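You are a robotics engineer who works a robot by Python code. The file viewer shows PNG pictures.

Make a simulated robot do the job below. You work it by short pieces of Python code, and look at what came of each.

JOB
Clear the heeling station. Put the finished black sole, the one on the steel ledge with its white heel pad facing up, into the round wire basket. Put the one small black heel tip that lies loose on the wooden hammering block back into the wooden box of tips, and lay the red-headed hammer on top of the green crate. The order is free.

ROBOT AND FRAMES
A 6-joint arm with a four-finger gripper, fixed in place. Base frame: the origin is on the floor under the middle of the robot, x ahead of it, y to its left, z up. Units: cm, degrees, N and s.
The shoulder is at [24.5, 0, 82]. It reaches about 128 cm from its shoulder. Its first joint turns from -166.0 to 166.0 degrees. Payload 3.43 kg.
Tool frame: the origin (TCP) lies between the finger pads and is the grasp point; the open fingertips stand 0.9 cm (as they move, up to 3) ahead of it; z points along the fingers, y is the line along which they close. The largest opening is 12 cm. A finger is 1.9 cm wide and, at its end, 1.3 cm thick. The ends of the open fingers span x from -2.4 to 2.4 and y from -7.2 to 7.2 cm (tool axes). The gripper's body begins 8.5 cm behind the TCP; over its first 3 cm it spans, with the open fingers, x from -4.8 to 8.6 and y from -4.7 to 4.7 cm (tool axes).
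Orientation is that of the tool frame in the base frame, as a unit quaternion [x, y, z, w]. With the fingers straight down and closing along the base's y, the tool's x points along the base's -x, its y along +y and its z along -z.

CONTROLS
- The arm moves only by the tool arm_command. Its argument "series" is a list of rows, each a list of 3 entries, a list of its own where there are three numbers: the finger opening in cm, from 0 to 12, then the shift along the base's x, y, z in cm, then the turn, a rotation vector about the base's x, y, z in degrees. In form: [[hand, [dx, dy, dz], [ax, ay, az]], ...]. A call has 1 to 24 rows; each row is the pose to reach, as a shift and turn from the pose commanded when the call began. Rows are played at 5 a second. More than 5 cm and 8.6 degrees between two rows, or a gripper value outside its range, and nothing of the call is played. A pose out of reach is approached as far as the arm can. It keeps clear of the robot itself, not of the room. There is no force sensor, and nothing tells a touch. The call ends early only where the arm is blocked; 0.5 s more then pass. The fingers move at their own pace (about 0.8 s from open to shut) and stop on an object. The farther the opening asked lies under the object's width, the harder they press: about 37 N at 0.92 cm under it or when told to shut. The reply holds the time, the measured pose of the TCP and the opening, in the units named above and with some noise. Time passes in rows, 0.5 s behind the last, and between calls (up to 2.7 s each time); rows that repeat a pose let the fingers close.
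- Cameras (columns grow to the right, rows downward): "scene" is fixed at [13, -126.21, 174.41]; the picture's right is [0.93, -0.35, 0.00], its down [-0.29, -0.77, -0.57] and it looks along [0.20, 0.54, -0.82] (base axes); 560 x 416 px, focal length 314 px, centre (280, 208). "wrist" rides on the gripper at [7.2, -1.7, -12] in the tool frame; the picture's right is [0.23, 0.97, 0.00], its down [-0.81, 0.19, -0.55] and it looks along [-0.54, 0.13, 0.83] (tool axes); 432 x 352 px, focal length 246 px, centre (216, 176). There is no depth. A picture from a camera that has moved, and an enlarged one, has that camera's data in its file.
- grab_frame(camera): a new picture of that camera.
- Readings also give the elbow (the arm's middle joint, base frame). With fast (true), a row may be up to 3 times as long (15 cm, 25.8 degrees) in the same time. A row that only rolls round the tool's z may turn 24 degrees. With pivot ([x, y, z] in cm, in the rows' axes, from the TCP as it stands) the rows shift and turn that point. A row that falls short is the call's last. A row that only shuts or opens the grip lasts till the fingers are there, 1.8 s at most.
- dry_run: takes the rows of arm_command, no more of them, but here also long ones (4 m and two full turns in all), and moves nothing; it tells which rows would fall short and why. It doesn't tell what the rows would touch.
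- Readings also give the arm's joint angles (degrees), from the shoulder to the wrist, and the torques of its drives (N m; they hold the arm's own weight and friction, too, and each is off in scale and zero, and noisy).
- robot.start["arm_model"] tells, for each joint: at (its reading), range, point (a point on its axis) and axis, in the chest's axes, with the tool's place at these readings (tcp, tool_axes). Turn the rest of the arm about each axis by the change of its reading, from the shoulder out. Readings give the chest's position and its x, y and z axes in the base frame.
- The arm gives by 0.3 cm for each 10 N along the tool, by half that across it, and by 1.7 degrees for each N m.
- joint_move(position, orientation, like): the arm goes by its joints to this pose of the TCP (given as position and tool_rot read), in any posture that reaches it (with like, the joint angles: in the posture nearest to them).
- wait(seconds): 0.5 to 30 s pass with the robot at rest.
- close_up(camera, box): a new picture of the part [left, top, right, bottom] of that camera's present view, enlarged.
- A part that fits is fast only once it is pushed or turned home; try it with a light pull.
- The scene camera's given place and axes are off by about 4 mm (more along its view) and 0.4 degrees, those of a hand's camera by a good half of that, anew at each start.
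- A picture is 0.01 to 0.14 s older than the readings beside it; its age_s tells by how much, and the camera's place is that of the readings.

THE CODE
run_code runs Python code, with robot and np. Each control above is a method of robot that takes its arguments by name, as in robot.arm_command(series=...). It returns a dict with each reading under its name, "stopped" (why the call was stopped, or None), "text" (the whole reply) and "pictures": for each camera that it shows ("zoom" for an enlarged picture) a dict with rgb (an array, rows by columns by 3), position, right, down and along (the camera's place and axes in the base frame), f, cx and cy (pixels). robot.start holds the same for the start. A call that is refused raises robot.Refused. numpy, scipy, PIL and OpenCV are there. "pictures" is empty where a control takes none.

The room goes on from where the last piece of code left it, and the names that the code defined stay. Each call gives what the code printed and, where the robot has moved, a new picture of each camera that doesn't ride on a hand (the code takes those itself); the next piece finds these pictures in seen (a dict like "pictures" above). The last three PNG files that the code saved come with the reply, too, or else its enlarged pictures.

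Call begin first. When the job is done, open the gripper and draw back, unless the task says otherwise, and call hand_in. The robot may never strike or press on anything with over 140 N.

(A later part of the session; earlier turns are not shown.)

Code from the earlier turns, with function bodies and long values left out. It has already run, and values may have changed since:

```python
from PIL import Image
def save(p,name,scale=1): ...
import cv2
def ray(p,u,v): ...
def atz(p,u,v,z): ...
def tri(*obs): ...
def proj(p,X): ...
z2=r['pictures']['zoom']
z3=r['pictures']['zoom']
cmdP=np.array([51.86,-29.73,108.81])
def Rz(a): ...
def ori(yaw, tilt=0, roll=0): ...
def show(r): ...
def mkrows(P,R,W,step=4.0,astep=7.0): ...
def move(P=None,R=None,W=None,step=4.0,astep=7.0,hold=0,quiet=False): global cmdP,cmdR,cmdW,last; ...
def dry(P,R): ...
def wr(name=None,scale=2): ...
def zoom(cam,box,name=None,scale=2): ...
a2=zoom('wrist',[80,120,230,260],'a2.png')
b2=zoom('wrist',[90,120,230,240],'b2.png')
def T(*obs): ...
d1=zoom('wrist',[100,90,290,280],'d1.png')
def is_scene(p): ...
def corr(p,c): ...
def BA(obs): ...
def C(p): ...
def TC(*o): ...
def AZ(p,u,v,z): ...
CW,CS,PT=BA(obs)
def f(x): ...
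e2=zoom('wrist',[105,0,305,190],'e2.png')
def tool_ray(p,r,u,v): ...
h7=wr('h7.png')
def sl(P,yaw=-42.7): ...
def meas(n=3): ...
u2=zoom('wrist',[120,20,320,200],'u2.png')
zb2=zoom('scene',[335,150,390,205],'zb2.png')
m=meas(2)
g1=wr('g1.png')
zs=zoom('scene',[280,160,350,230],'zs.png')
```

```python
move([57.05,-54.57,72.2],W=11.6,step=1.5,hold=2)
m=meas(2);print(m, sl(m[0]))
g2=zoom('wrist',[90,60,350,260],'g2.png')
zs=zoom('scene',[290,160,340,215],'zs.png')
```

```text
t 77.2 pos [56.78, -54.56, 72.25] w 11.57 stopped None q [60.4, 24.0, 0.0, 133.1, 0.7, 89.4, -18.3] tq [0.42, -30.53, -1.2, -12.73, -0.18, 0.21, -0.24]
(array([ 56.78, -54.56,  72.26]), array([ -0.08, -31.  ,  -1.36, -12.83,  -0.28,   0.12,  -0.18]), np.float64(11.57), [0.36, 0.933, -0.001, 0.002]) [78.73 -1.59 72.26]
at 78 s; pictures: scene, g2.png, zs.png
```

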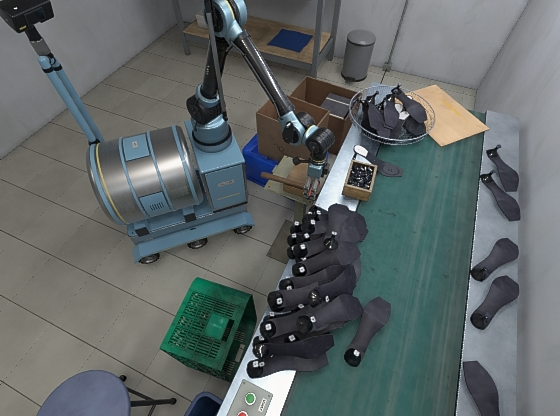

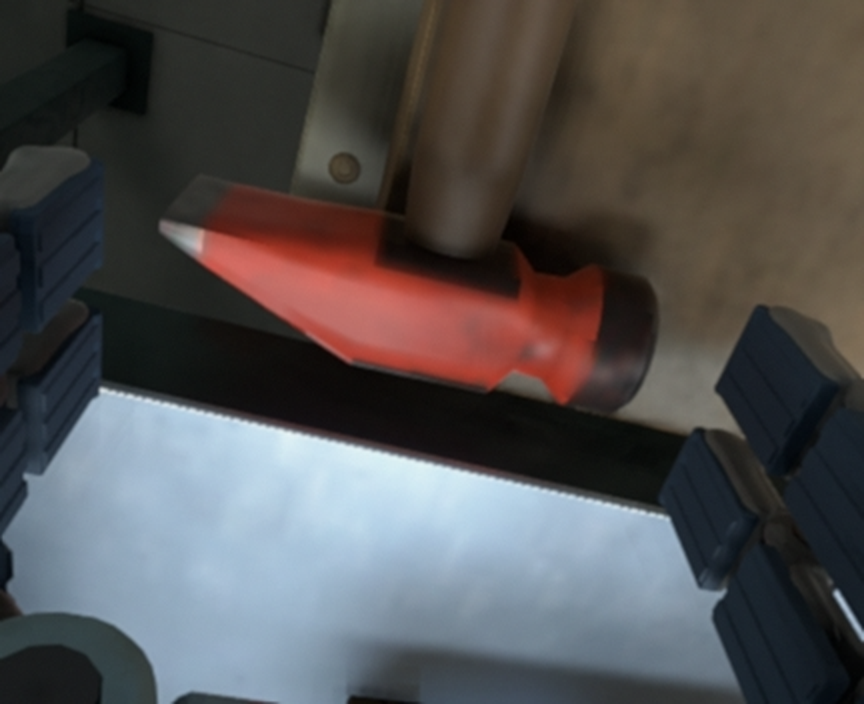

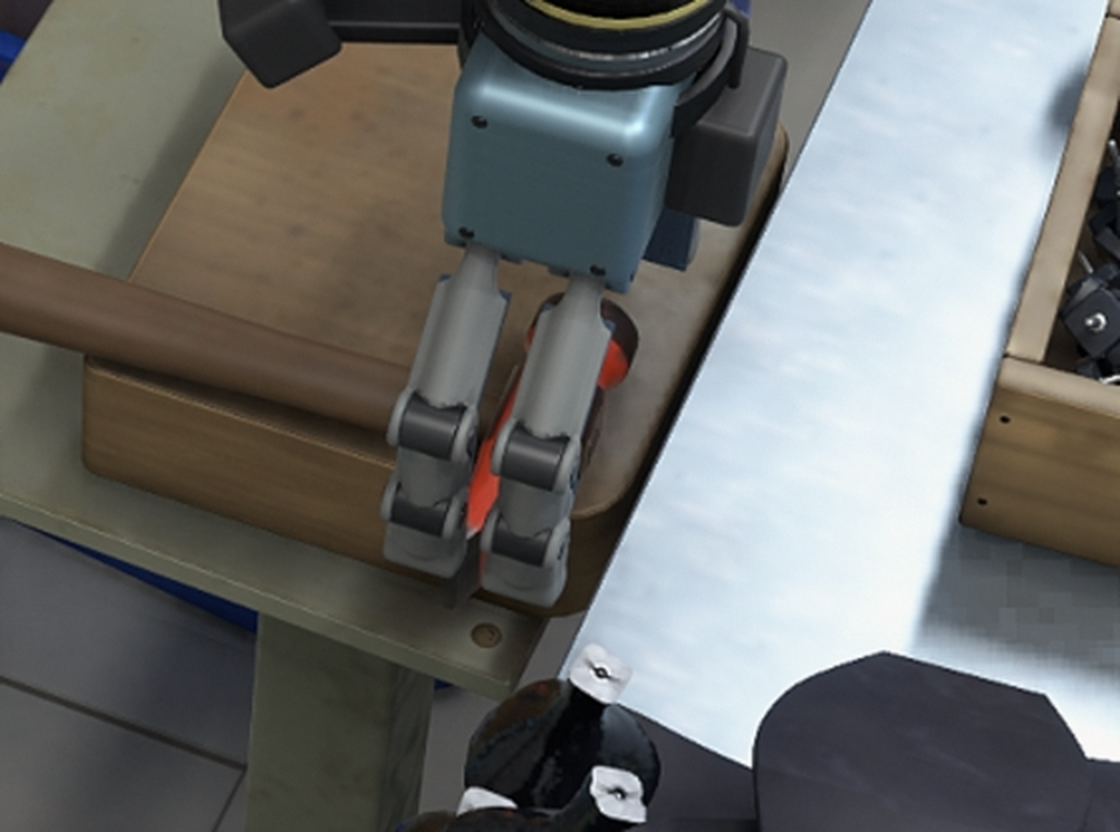

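```python
for z in (70.4,70.7):
    print(z,[sl(AZ(g2,u,v,z)) for u,v in [(104,162),(102,262),(102,313),(100,385)]])
    print('   ',[sl(AZ(g2,u,v,z)) for u,v in [(759,305),(716,390),(697,428),(660,495)]])
print('peen',sl(AZ(g2,160,227,69.8)),sl(AZ(g2,198,175,66.7)),'face',sl(AZ(g2,658,320,68.3)),sl(AZ(g2,650,283,68.2)),sl(AZ(g2,615,410,69)),'ledge',sl(AZ(g2,110,390,69.3)),sl(AZ(g2,660,514,69.3)))
```

```text
70.4 [array([76.53, -7.55, 70.4 ]), array([78.41, -7.53, 70.4 ]), array([79.48, -7.5 , 70.4 ]), array([81.14, -7.49, 70.4 ])]
    [array([76.36,  4.56, 70.4 ]), array([78.31,  4.6 , 70.4 ]), array([79.28,  4.61, 70.4 ]), array([81.14,  4.58, 70.4 ])]
70.7 [array([76.41, -7.46, 70.7 ]), array([78.25, -7.45, 70.7 ]), array([79.29, -7.41, 70.7 ]), array([80.92, -7.4 , 70.7 ])]
    [array([76.24,  4.39, 70.7 ]), array([78.16,  4.43, 70.7 ]), array([79.09,  4.45, 70.7 ]), array([80.92,  4.41, 70.7 ])]
peen [77.75 -6.68 69.8 ] [77.77 -6.67 66.7 ] face [78.01  3.76 68.3 ] [77.26  3.29 68.2 ] [80.07  3.4  69.  ] ledge [82.02 -7.6  69.3 ] [82.49  5.44 69.3 ]
at 78 s; pictures: none, as the robot has not moved
```

```python
move([57.1,-54.6,69.6],step=0.8,hold=2)
move(W=10.6,hold=2)
move(W=8.8,hold=4)
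g3=zoom('wrist',[90,60,350,260],'g3.png')
move(cmdP+[0,0,3],step=0.7,hold=2)
g4=zoom('wrist',[90,60,350,260],'g4.png')
zs=zoom('scene',[255,145,345,210],'zs.png')
```

```text
t 79.5 pos [56.99, -54.56, 69.76] w 11.57 stopped None q [60.4, 26.4, 0.0, 136.2, 0.7, 89.4, -18.2] tq [-0.07, -32.06, -1.16, -12.66, -0.25, 0.16, -0.21]
t 80.5 pos [56.97, -54.53, 69.74] w 10.55 stopped None q [60.3, 26.4, 0.0, 136.2, 0.7, 89.5, -18.2] tq [0.14, -31.58, -1.19, -12.17, -0.26, 0.12, -0.18]
t 81.9 pos [56.81, -54.62, 69.76] w 10.01 stopped None q [60.4, 26.4, 0.0, 136.2, 0.6, 89.5, -18.2] tq [0.33, -31.15, -1.21, -12.04, -0.4, 0.33, -0.2]
t 83.7 pos [56.85, -54.63, 72.71] w 10.01 stopped None q [60.4, 23.8, 0.0, 132.5, 0.6, 89.3, -18.2] tq [0.43, -32.21, -1.45, -14.39, -0.2, 0.27, -0.22]
at 84 s; pictures: scene, g3.png, g4.png, zs.png
```

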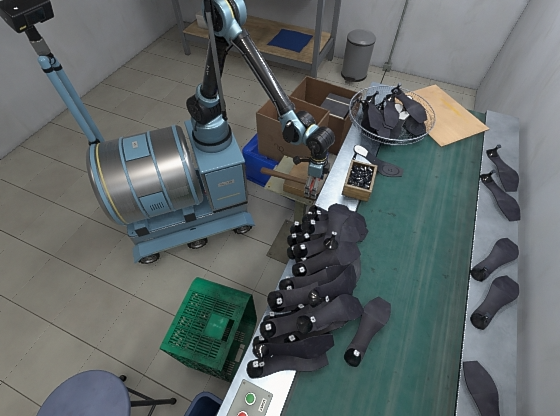

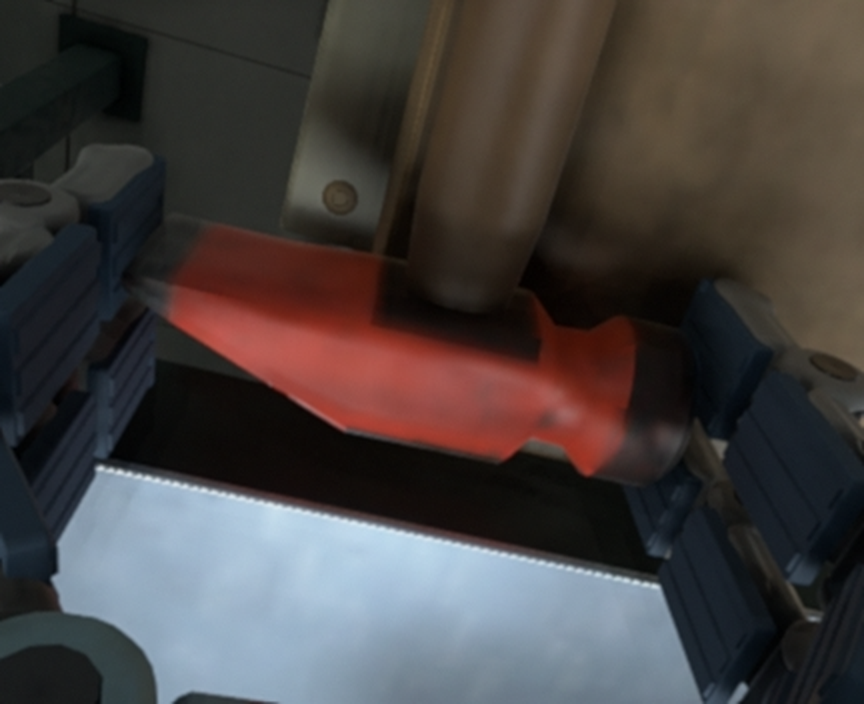

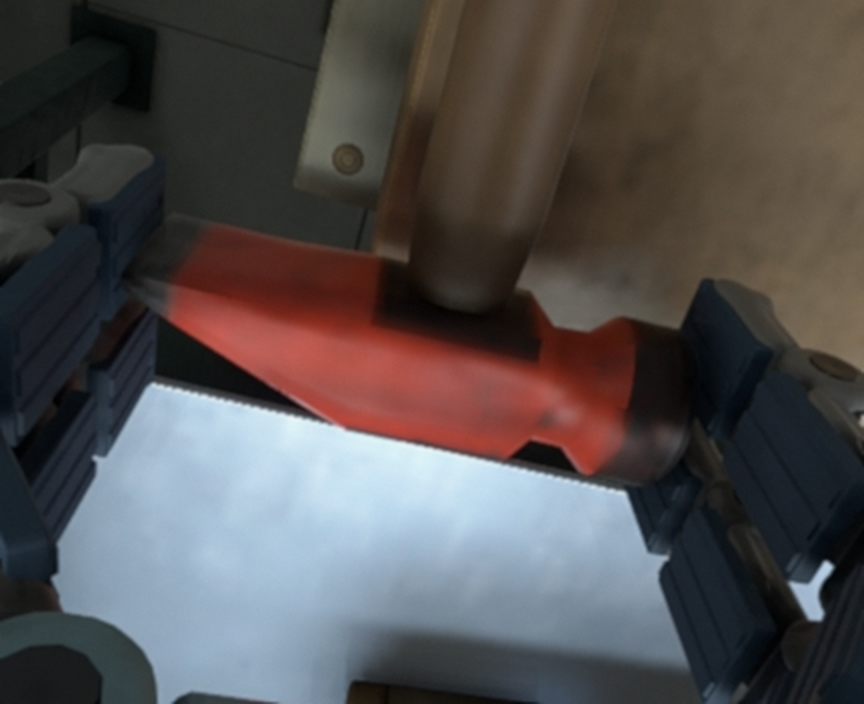

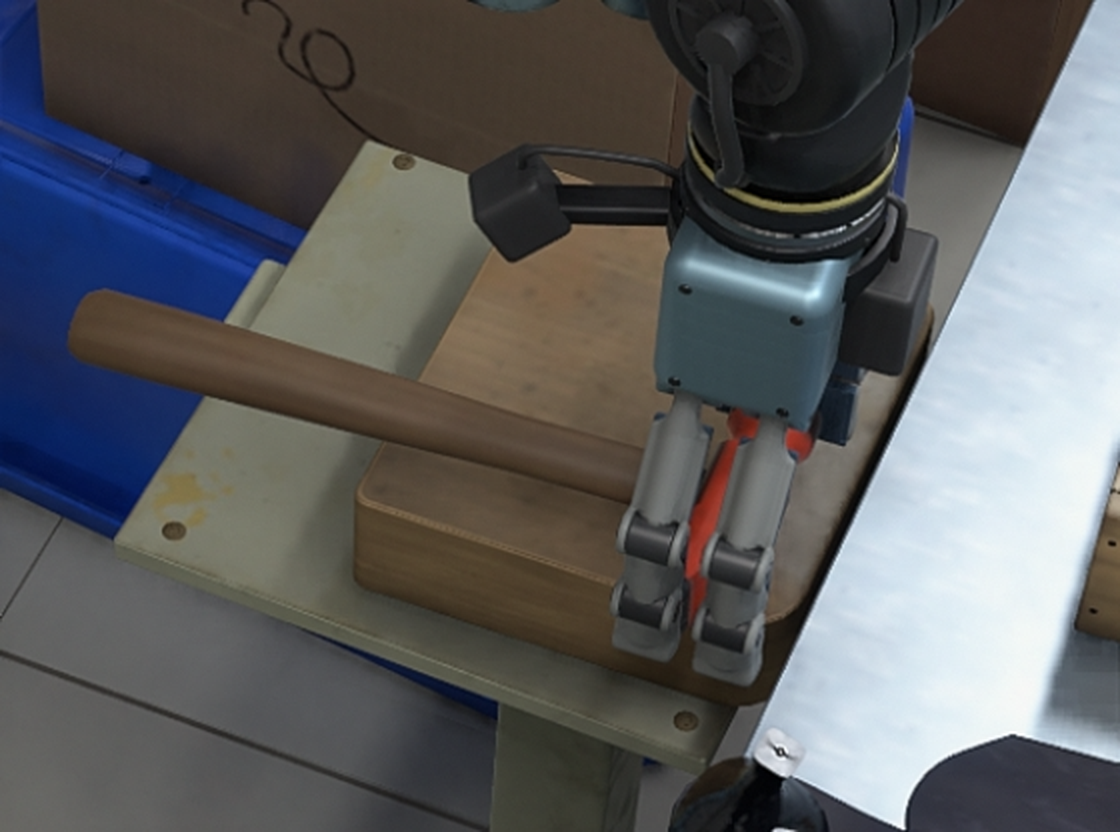

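```python
move([56.5,-54,88],step=2.5)
move([38,-58,88],ori(-60),step=2.5,astep=4)
g5=zoom('wrist',[90,60,350,260],'g5.png')
move([5,-78,82],ori(-85),step=2.5,astep=4)
move([-2.5,-92.5,62],ori(-90.5,3),step=2.5,astep=4,hold=2)
g6=wr('g6.png')
zc=zoom('scene',[150,265,280,390],'zc.png')
```

```text
t 85.6 pos [56.42, -53.9, 88.05] w 10.01 stopped None q [60.6, 13.0, 0.0, 113.3, 0.6, 89.3, -18.4] tq [0.12, -27.68, -1.18, -17.64, -0.23, 0.11, -0.21]
t 87.6 pos [37.72, -57.96, 88.01] w 10.01 stopped None q [78.4, 10.2, 0.0, 114.4, 0.5, 89.6, -18.5] tq [0.94, -25.87, -1.23, -17.54, -0.15, 0.2, -0.31]
t 91.7 pos [4.73, -78.04, 82.07] w 10.01 stopped None q [105.2, 36.2, 0.0, 110.8, 0.6, 90.0, -20.2] tq [0.5, -42.12, -1.35, -17.98, -0.37, 0.23, -0.14]
t 94.4 pos [-2.67, -92.43, 61.98] w 10.01 stopped None q [106.8, 67.6, 0.0, 109.5, -0.4, 92.8, -16.4] tq [0.37, -54.73, -1.36, -17.96, -0.38, 0.31, -0.18]
at 94 s; pictures: scene, g5.png, g6.png, zc.png
```

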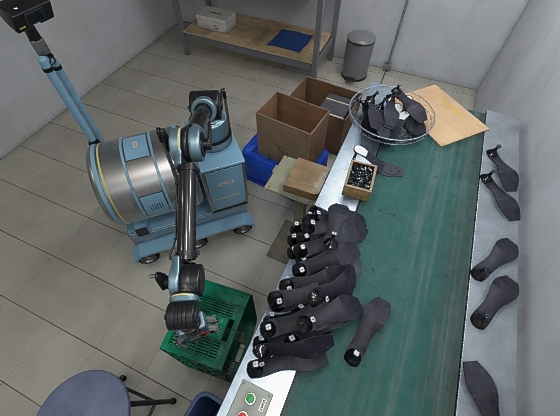

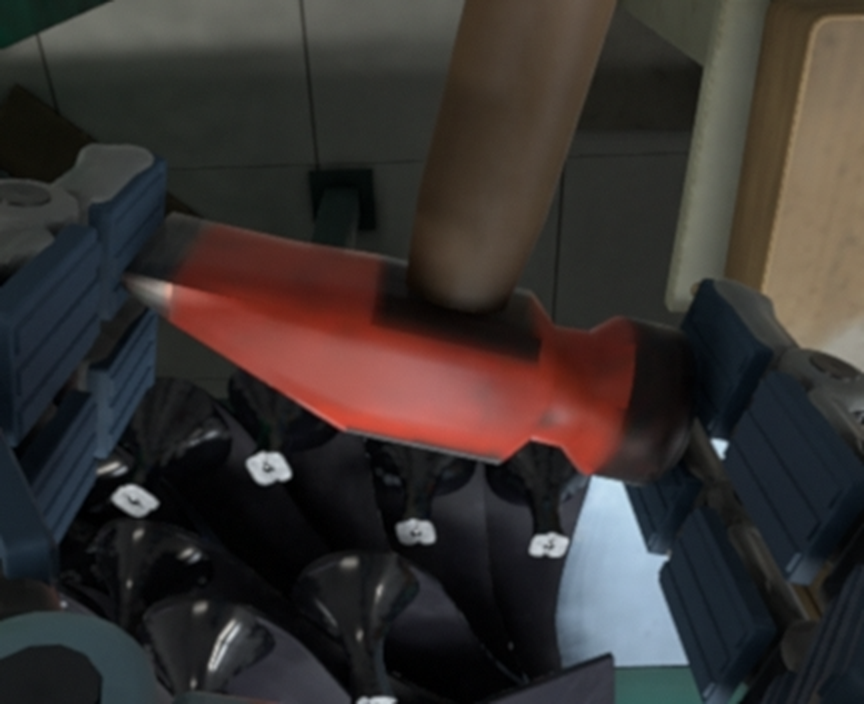

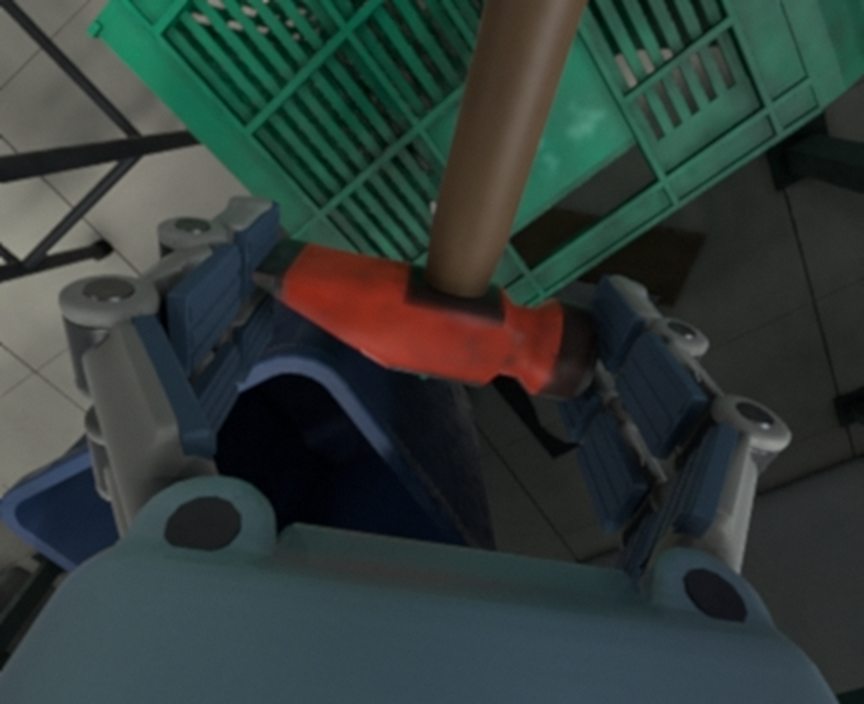

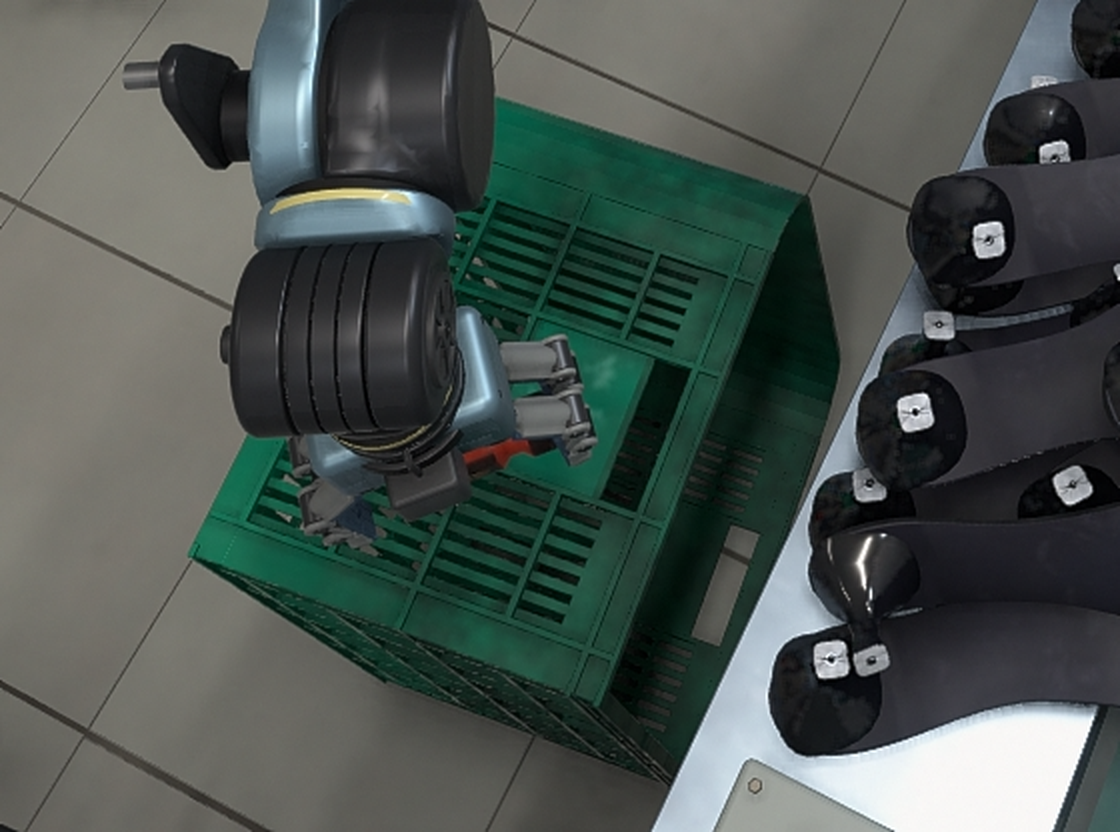

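```python
for o in [((g6,160,35),(e2,146,415),(z3,246,522)),((g6,250,134),(e2,216,484),(z3,335,552)),((g6,638,145),(e2,538,493),(z3,655,360)),((g6,663,180),(e2,563,520),(z3,692,370)),((g6,510,238),(e2,438,565),(z3,600,497)),((g6,422,128),(e2,356,482),(z3,476,460)),((g6,620,103),(e2,524,463),(z3,624,342))]:
    print(TC(*o),TC(*o[:2]))
dry([-2.5,-92.5,48],ori(-90.5,3))
print(meas())
```

```text
(array([-17.39, -87.39,  45.61]), [0.21, 0.08, 0.15]) (array([-17.17, -87.16,  46.34]), [0.01, 0.01])
(array([-12.89, -90.9 ,  45.7 ]), [0.19, 0.09, 0.11]) (array([-12.71, -90.57,  46.59]), [0.03, 0.03])
(array([  7.32, -86.9 ,  45.64]), [0.27, 0.05, 0.23]) (array([  7.17, -86.63,  46.36]), [0.04, 0.04])
(array([  9.31, -88.28,  45.87]), [0.31, 0.02, 0.32]) (array([  9.18, -87.97,  46.57]), [0.03, 0.03])
(array([  2.17, -93.37,  45.6 ]), [0.23, 0.12, 0.12]) (array([  2.01, -92.85,  46.8 ]), [0.02, 0.02])
(array([ -4.16, -88.73,  45.5 ]), [0.27, 0.16, 0.13]) (array([ -4.14, -88.32,  46.82]), [0.02, 0.02])
(array([  5.81, -85.19,  45.36]), [0.19, 0.11, 0.16]) (array([  5.76, -85.05,  45.78]), [0.1, 0.1])
every row is in reach
(array([ -2.67, -92.42,  62.  ]), array([  0.49, -54.93,  -1.24, -18.18,  -0.34,   0.37,  -0.21]), np.float64(10.01), [0.709, 0.704, 0.016, -0.019])
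at 96 s; pictures: scene
```

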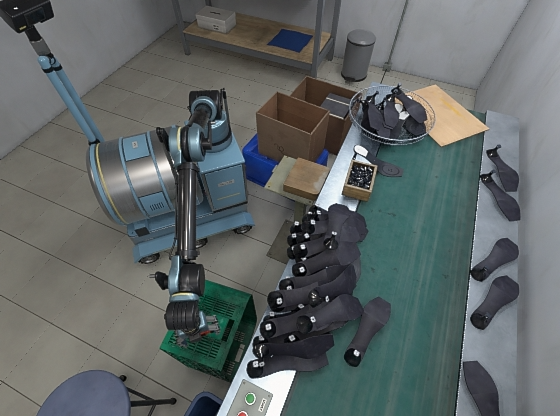

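```python
move([-2.5,-92.5,52],step=1.6,hold=2)
g7=wr('g7.png')
base=None
for z in np.arange(50.6,48.0,-0.3):
    move([-2.5,-92.5,z],hold=1,quiet=True); m=meas(2); print(round(z,2),m[0],m[1],m[2])
    if base is None: base=m[1]
    if m[1][3]-base[3]>1.6 or m[1][1]-base[1]>3.5 or m[0][2]-z>0.35: break
g8=wr('g8.png')
```

```text
t 97.8 pos [-2.76, -92.51, 51.9] w 10.01 stopped None q [106.7, 74.5, 0.0, 115.7, -0.4, 92.8, -16.3] tq [0.56, -55.89, -1.3, -17.66, -0.32, 0.31, -0.19]
50.6 [ -2.66 -92.37  50.55] [  0.44 -55.84  -1.39 -17.38  -0.33   0.37  -0.2 ] 10.01
50.3 [ -2.86 -92.45  50.18] [  0.42 -55.81  -1.3  -17.38  -0.34   0.36  -0.2 ] 10.01
50.0 [ -2.8  -92.49  49.91] [  0.58 -55.61  -1.3  -17.23  -0.33   0.38  -0.16] 10.01
49.7 [ -2.71 -92.32  49.75] [  0.63 -55.85  -1.34 -17.4   -0.32   0.37  -0.2 ] 10.01
49.4 [ -2.83 -92.51  49.36] [  0.47 -55.56  -1.29 -17.22  -0.34   0.38  -0.22] 10.01
49.1 [ -2.79 -92.47  49.22] [ -1.05 -53.68  -1.29 -15.44   0.26   0.47  -0.2 ] 10.01
at 107 s; pictures: scene, g7.png, g8.png
```

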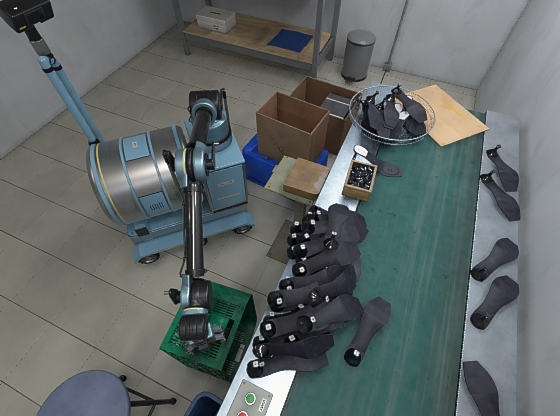

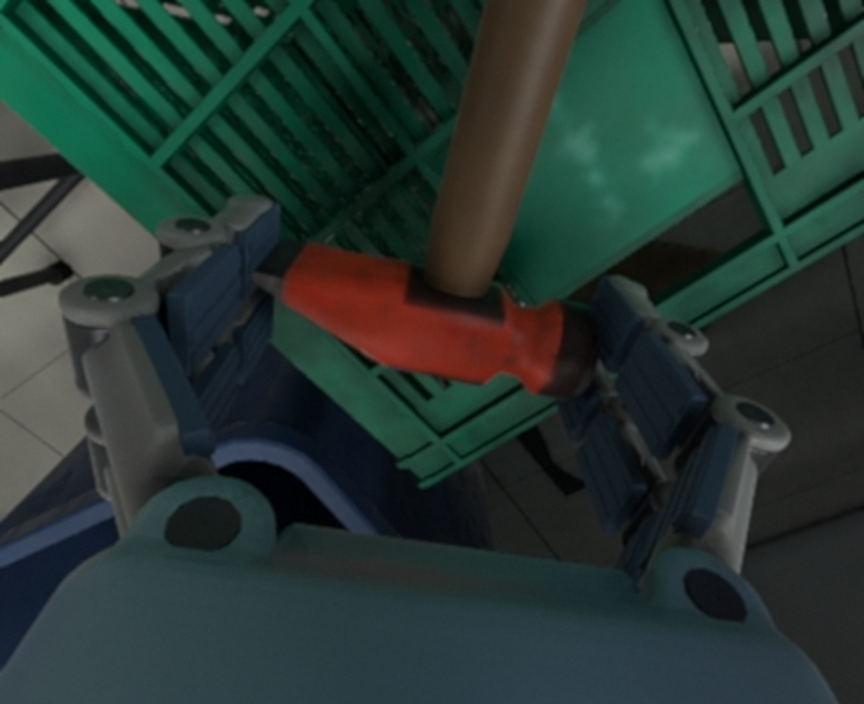

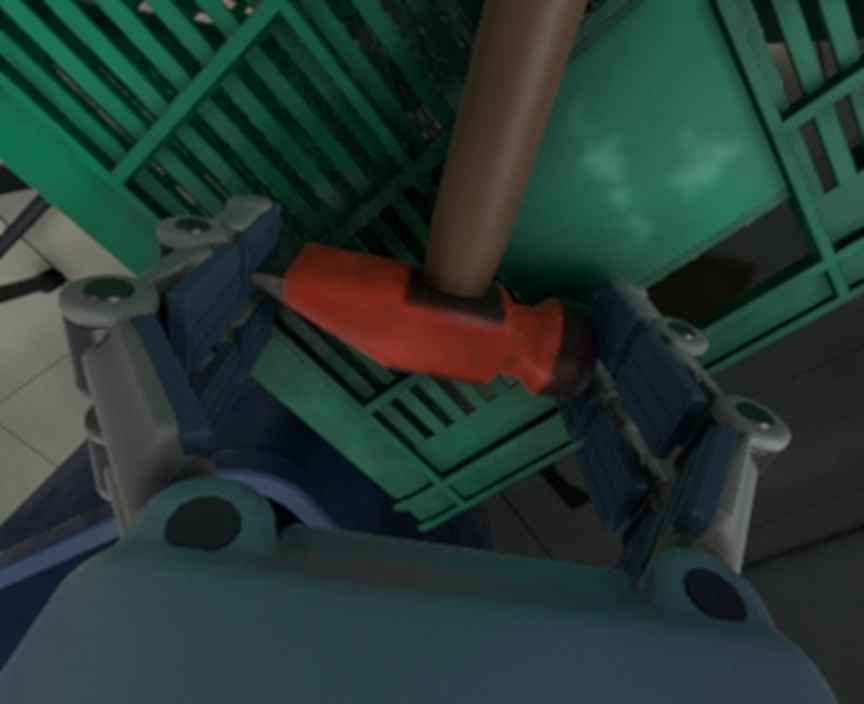

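```python
move(W=10.4,hold=3)
move(W=11.9,hold=3)
g9=wr('g9.png')
move(cmdP+[0,0,6],step=1.2)
move([-2,-80,75],ori(-90),step=3,hold=1)
g10=wr('g10.png')
move([35,-55,92],ori(-45))
zc=zoom('scene',[150,265,280,390],'zc.png')
```

```text
t 108.6 pos [-2.73, -92.43, 49.16] w 10.43 stopped None q [106.7, 76.4, 0.0, 117.3, -0.4, 92.7, -16.3] tq [0.53, -53.84, -1.25, -15.69, -0.3, 0.22, -0.13]
t 109.8 pos [-2.68, -92.42, 49.14] w 11.93 stopped None q [106.7, 76.4, 0.0, 117.4, -0.4, 92.7, -16.3] tq [0.33, -53.51, -1.2, -15.47, -0.35, 0.26, -0.18]
t 111.2 pos [-2.9, -92.43, 55.38] w 11.93 stopped None q [106.8, 72.0, 0.0, 113.9, -0.4, 92.7, -16.4] tq [0.51, -53.28, -1.29, -15.57, -0.33, 0.11, -0.18]
t 113.4 pos [-2.16, -79.99, 75.23] w 11.93 stopped None q [109.2, 43.9, 0.0, 114.7, 0.6, 90.1, -19.4] tq [-0.02, -44.33, -1.22, -16.32, -0.35, 0.21, -0.16]
t 116.9 pos [34.87, -55.0, 92.14] w 11.93 stopped None q [80.9, 4.6, 0.0, 109.4, 0.8, 89.7, -35.8] tq [0.34, -22.96, -1.32, -16.73, -0.19, 0.06, -0.21]
at 117 s; pictures: scene, g9.png, g10.png, zc.png
```

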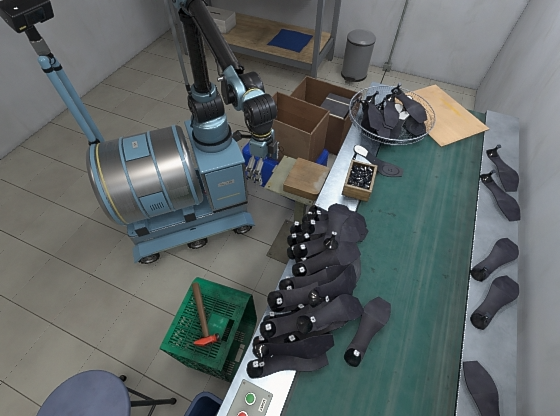

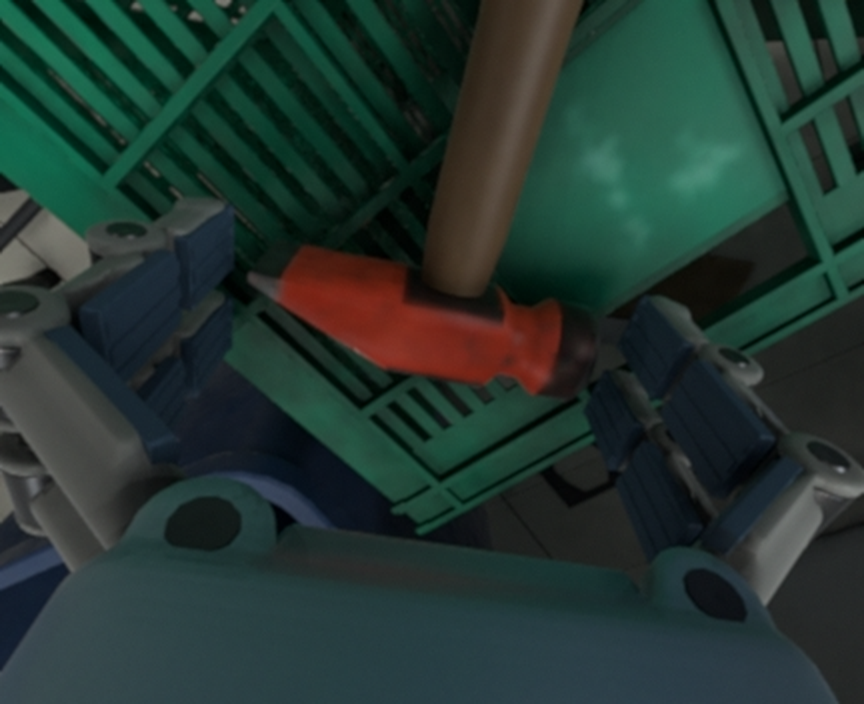

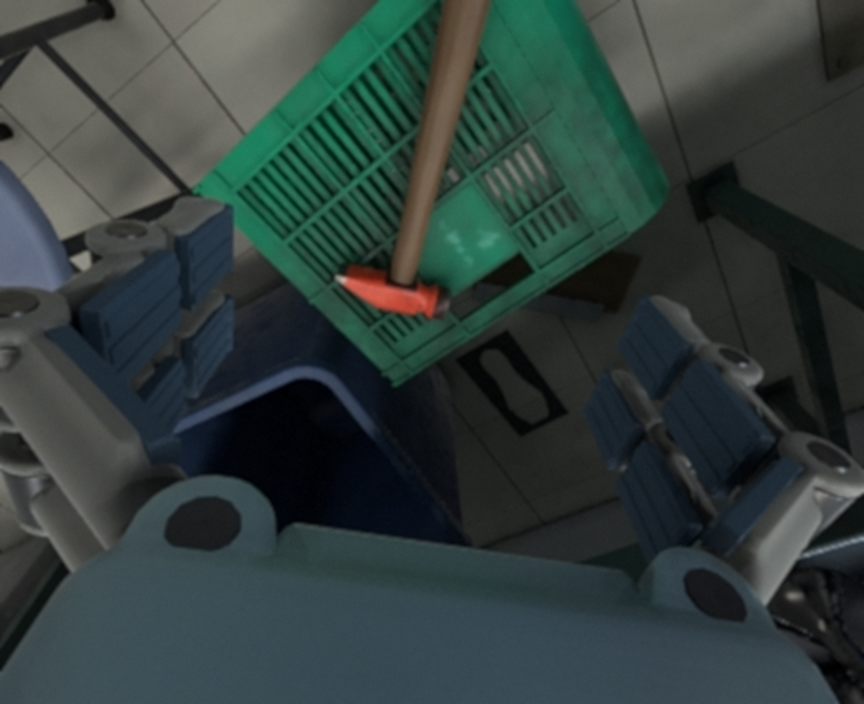

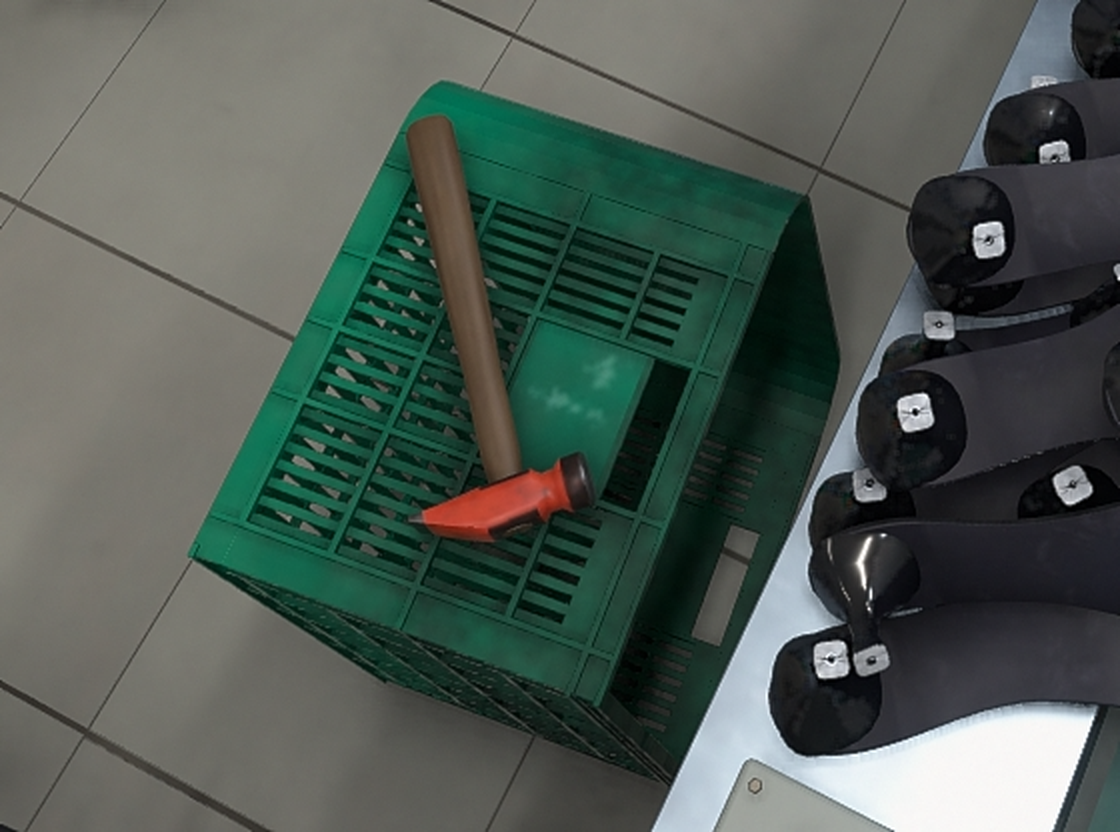

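```python
move([80,-45,108],ori(0))
move([100,-33,116],ori(0,-12),hold=2)
k1=zoom('wrist',[90,0,340,200],'k1.png')
move([104,-42,112],ori(45,-5),hold=2)
k2=zoom('wrist',[90,0,340,200],'k2.png')
def ortho(p,z,x0=82,x1=132,y0=-57,y1=-7,k=20):
    xs=np.arange(x0,x1,1/k);ys=np.arange(y1,y0,-1/k);X,Y=np.meshgrid(xs,ys);q=C(p)
    D=np.stack([X,Y,np.full_like(X,z)],-1)-q['position'];zz=D@q['along']
    u=(q['cx']+q['f']*(D@q['right'])/zz-0.5).astype('f4');v=(q['cy']+q['f']*(D@q['down'])/zz-0.5).astype('f4')
    im=cv2.remap(np.asarray(p['rgb']).astype(np.uint8),u,v,cv2.INTER_CUBIC)
    im=(255*(im/255.)**0.7).astype(np.uint8)
    for x in range(int(np.ceil(x0/5)*5),int(x1),5):
        cv2.line(im,(int((x-x0)*k),0),(int((x-x0)*k),12),(255,255,0),1);cv2.putText(im,str(x),(int((x-x0)*k)+2,24),0,0.5,(255,255,0),1)
        for y in range(int(np.ceil(y0/5)*5),int(y1),5): cv2.circle(im,(int((x-x0)*k),int((y1-y)*k)),2,(255,0,0),-1)
    for y in range(int(np.ceil(y0/5)*5),int(y1),5): cv2.putText(im,str(y),(2,int((y1-y)*k)),0,0.5,(255,255,0),1)
    return im
Image.fromarray(ortho(k1,75)).save('o1.png')
```

```text
t 120.0 pos [79.87, -44.84, 108.13] w 11.93 stopped None q [39.9, 18.7, 0.0, 84.5, 0.4, 89.7, -40.1] tq [0.31, -32.0, -1.29, -16.85, -0.3, 0.06, -0.24]
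t 121.9 pos [99.81, -32.93, 116.09] w 11.93 stopped None q [25.7, 29.9, 0.0, 68.8, 5.5, 78.7, -26.2] tq [0.09, -38.21, -1.09, -16.49, -0.02, -0.37, -0.19]
!!! time: 124.2
position: [102.74, -39.66, 112.7]
tool_rot: [-0.293, 0.954, 0.014, 0.056]
width: 11.93
joint angles: [29.0, 47.4, 0.0, 59.2, 6.2, 86.0, -63.5]
joint torques: [0.01, -45.53, -1.25, -15.8, 0.03, 0.13, -0.19]
elbow: [56.47, -17.58, 115.75]
out of reach, approached as far as the arm can: row 6 (row 6: the arm is stretched; short by 1.1 cm and 4.0 degrees)
joints allow a turn about the tool's z of: [230.0, -110.0]
chest position: [25.74, -0.0, 81.62]
chest axes: [[0.9999, 0.0, -0.0135], [0.0, 1.0, 0.0001], [0.0135, -0.0001, 0.9999]]
at 124 s; pictures: scene, k1.png, k2.png, o1.png
```

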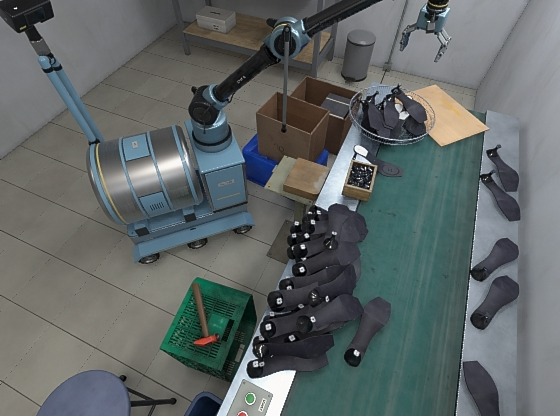

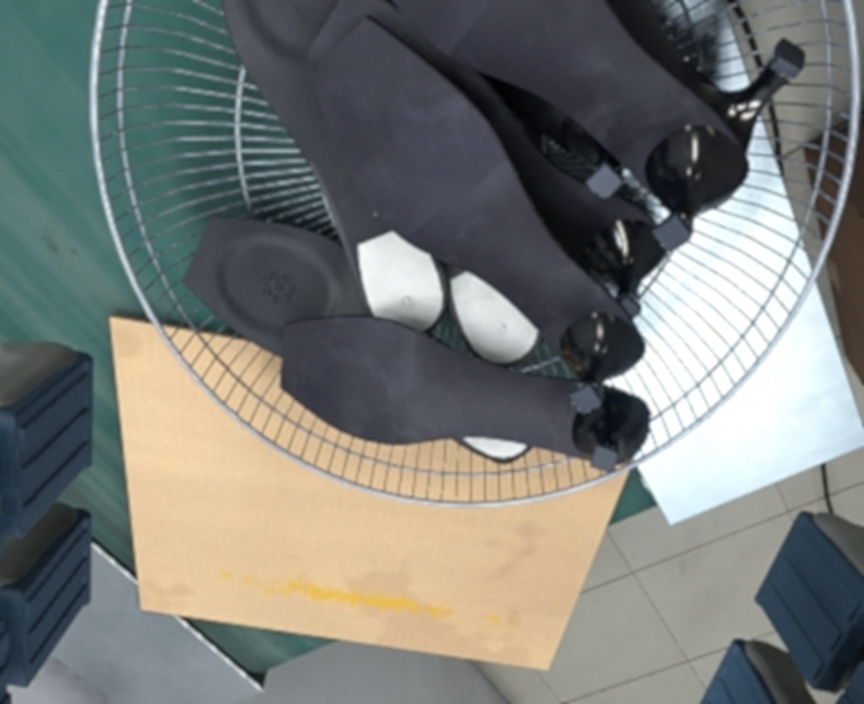

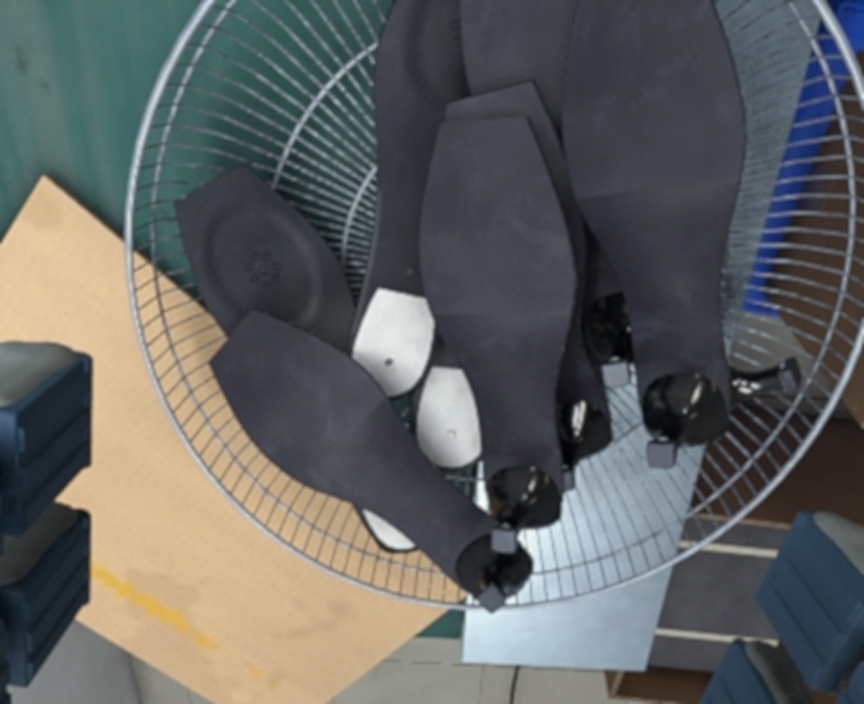

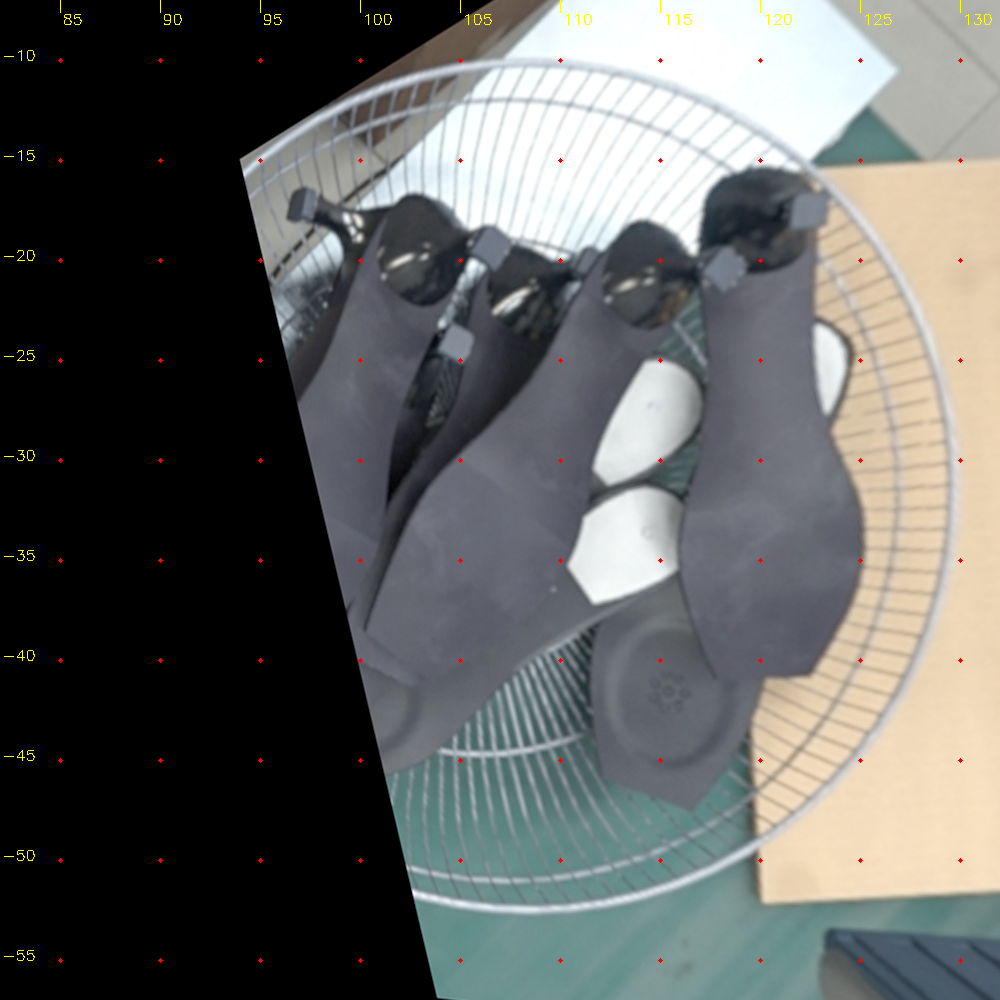

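```python
move([98,-44,100],ori(10,6),hold=2)
k3=wr('k3.png')
k4=zoom('wrist',[110,0,330,180],'k4.png')
for n,o in {'A toe1':((k2,441,118),(k1,315,70),(d1,266,263)),'A toe2':((k2,528,117),(k1,368,17),(d1,345,261)),'A heel':((k2,504,540),(k1,587,397),(z2,566,145)),
 'B heel':((k2,661,452),(k1,671,232),(z2,436,155)),'C heel':((k2,491,598),(k1,604,457),(z2,594,98)),'C toe1':((k2,253,311),(k1,284,324),(z2,731,369)),'C toe2':((k2,211,363),(k1,281,387),(z2,785,346)),
 'pad1':((k2,388,361),(k1,407,300),(z2,626,304)),'pad2':((k2,452,433),(k1,503,325),(z2,582,257)),'flower':((k2,262,268),(k1,278,285),(z2,711,403)),'ftoe1':((k2,243,165),(k1,207,217),(z2,707,455)),'ftoe2':((k2,176,202),(k1,183,282),(z2,777,436))}.items(): print(n,TC(*o))
Image.fromarray(ortho(k3,73)).save('o2.png')
```

```text
t 126.4 pos [98.07, -44.08, 100.34] w 11.93 stopped None q [30.4, 40.5, 0.0, 82.1, -3.6, 93.7, -40.3] tq [0.77, -43.44, -1.29, -16.89, -0.43, 0.2, -0.23]
A toe1 (array([102.71, -40.58,  77.04]), [0.09, 0.06, 0.07])
A toe2 (array([ 99.51, -38.09,  78.11]), [0.07, 0.18, 0.15])
A heel (array([114.41, -22.03,  81.47]), [0.17, 0.2, 0.21])
B heel (array([103.81, -21.58,  82.87]), [0.07, 0.25, 0.28])
C heel (array([116.95, -20.31,  83.48]), [0.12, 0.11, 0.11])
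C toe1 (array([117.54, -40.75,  75.48]), [0.21, 0.2, 0.14])
C toe2 (array([121.77, -40.49,  76.  ]), [0.19, 0.16, 0.07])
pad1 (array([113.49, -33.53,  76.61]), [0.09, 0.12, 0.12])
pad2 (array([114.06, -27.36,  75.92]), [0.14, 0.11, 0.04])
flower (array([115.99, -41.71,  73.69]), [0.12, 0.1, 0.09])
ftoe1 (array([112.54, -46.1 ,  73.93]), [0.25, 0.28, 0.14])
ftoe2 (array([116.35, -47.31,  75.31]), [0.2, 0.1, 0.1])
at 126 s; pictures: scene, k3.png, k4.png, o2.png
```

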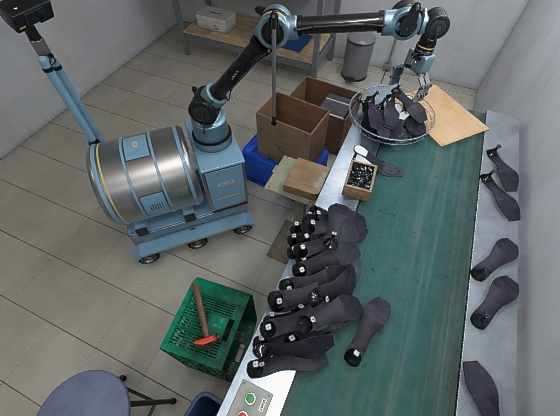

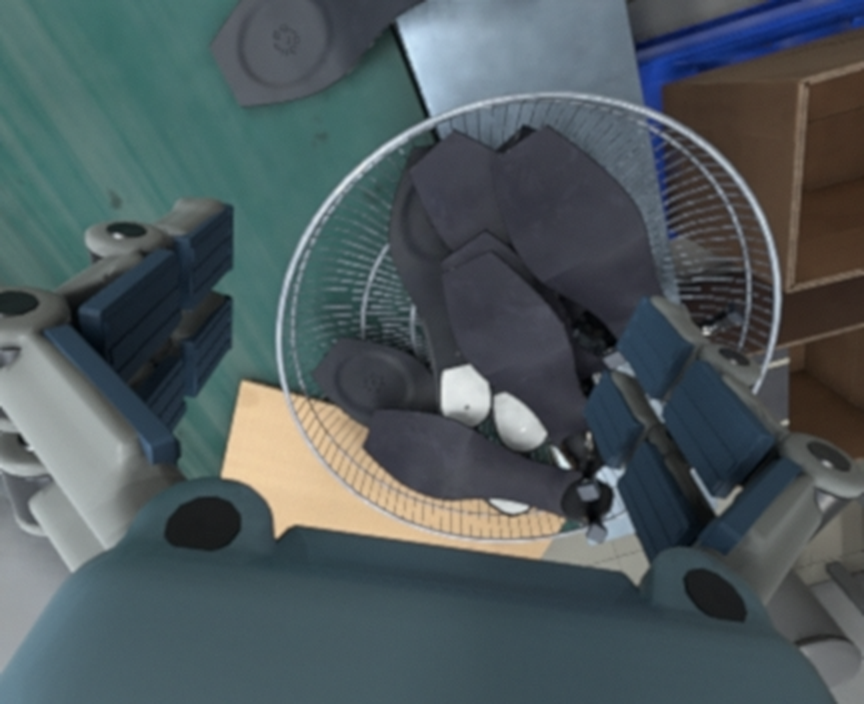

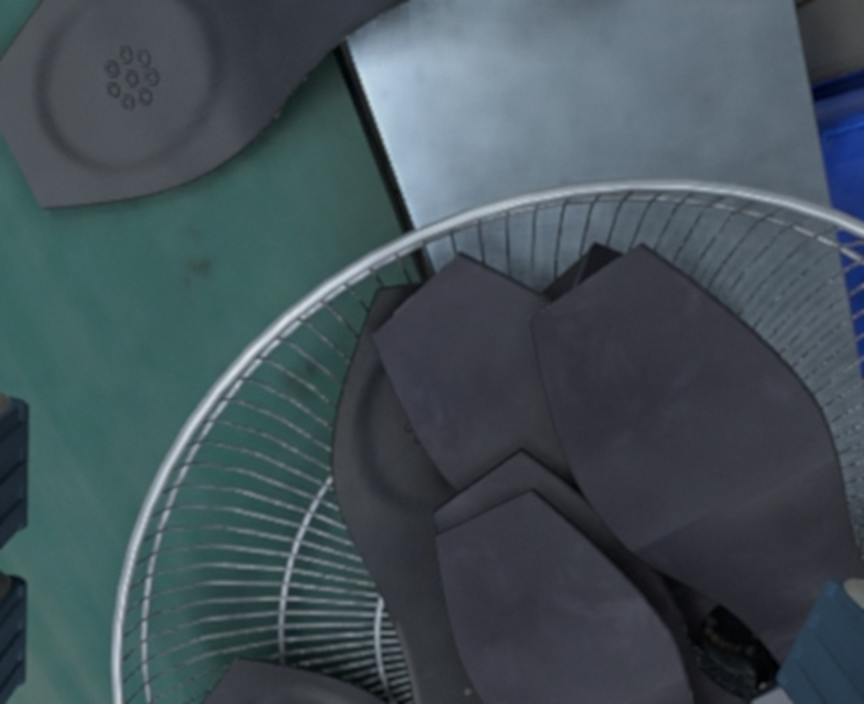

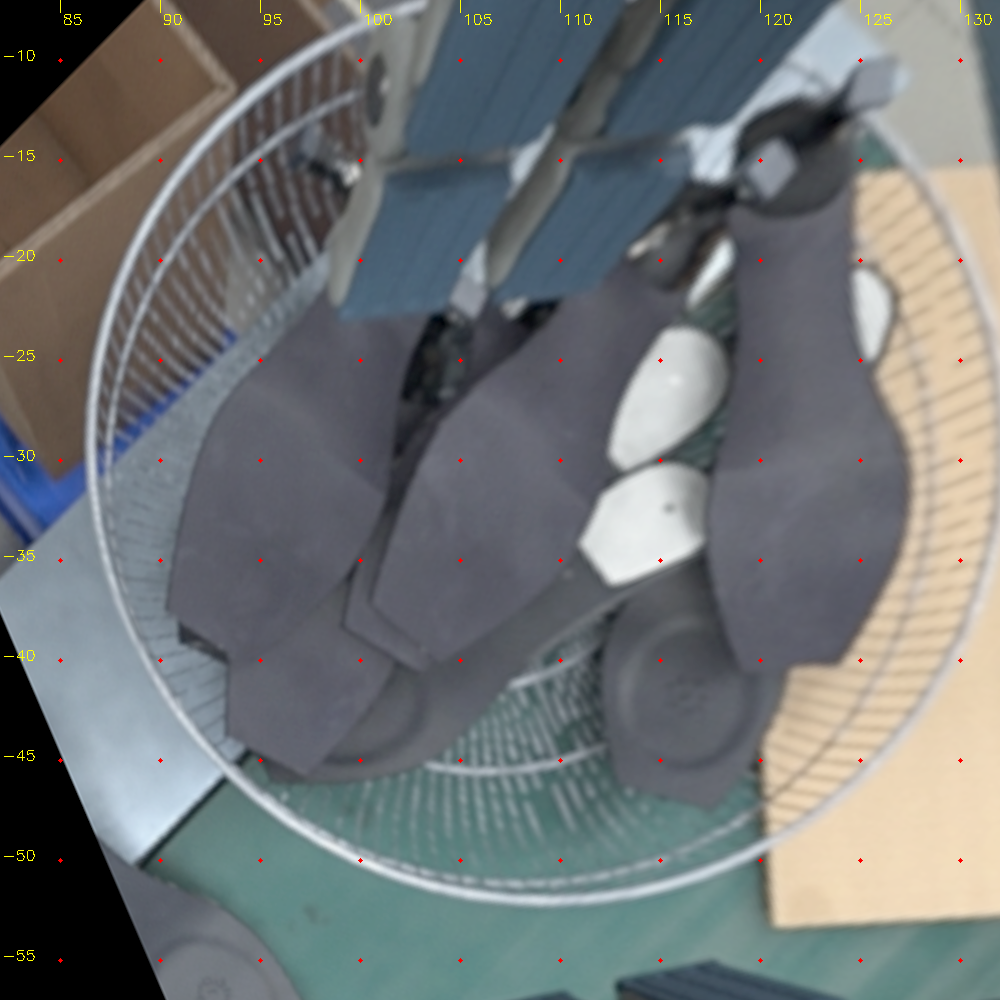

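```python
move([88,-52.5,96],ori(-44.5,15),W=6.2)
move([89.5,-54.1,86],ori(-44.5,22),step=2.5,hold=2)
s1=wr('s1.png')
s2=zoom('wrist',[140,20,300,200],'s2.png')
print('spike',TC((a2,598,430),(b2,654,252)))
for k in ['pad','n1','n2','flower','toe1','toe2','padc1','padc2','bc1','bc2']: print(k,sl(PT[k],-44.5),(proj(C(s2),PT[k])*2).round())
```

```text
t 128.5 pos [88.14, -52.43, 96.25] w 6.17 stopped None q [40.6, 42.1, 0.0, 87.3, 1.4, 104.5, 4.0] tq [-0.09, -43.7, -1.18, -16.95, -0.24, 0.8, -0.22]
t 130.0 pos [89.52, -54.15, 86.4] w 6.17 stopped None q [40.7, 50.5, 0.0, 94.6, 1.7, 111.2, 4.0] tq [0.12, -47.8, -1.32, -16.45, -0.22, 0.88, -0.18]
spike (array([ 80.22, -45.7 ,  70.49]), [0.0, 0.0])
pad [90.75 24.1  76.04] [478.  53.]
n1 [95.51 24.12 73.95] [427. 275.]
n2 [98.4  24.12 72.23] [400. 387.]
flower [106.33  24.11  69.43] [344. 631.]
toe1 [111.71  22.32  69.79] [259. 778.]
toe2 [111.77  26.69  69.76] [387. 801.]
padc1 [94.46 22.47 74.65] [374. 213.]
padc2 [94.49 25.71 74.66] [499. 245.]
bc1 [89.33 17.08 75.75] [186. -93.]
bc2 [100.38  17.94  75.87] [145. 410.]
at 130 s; pictures: scene, s1.png, s2.png
```

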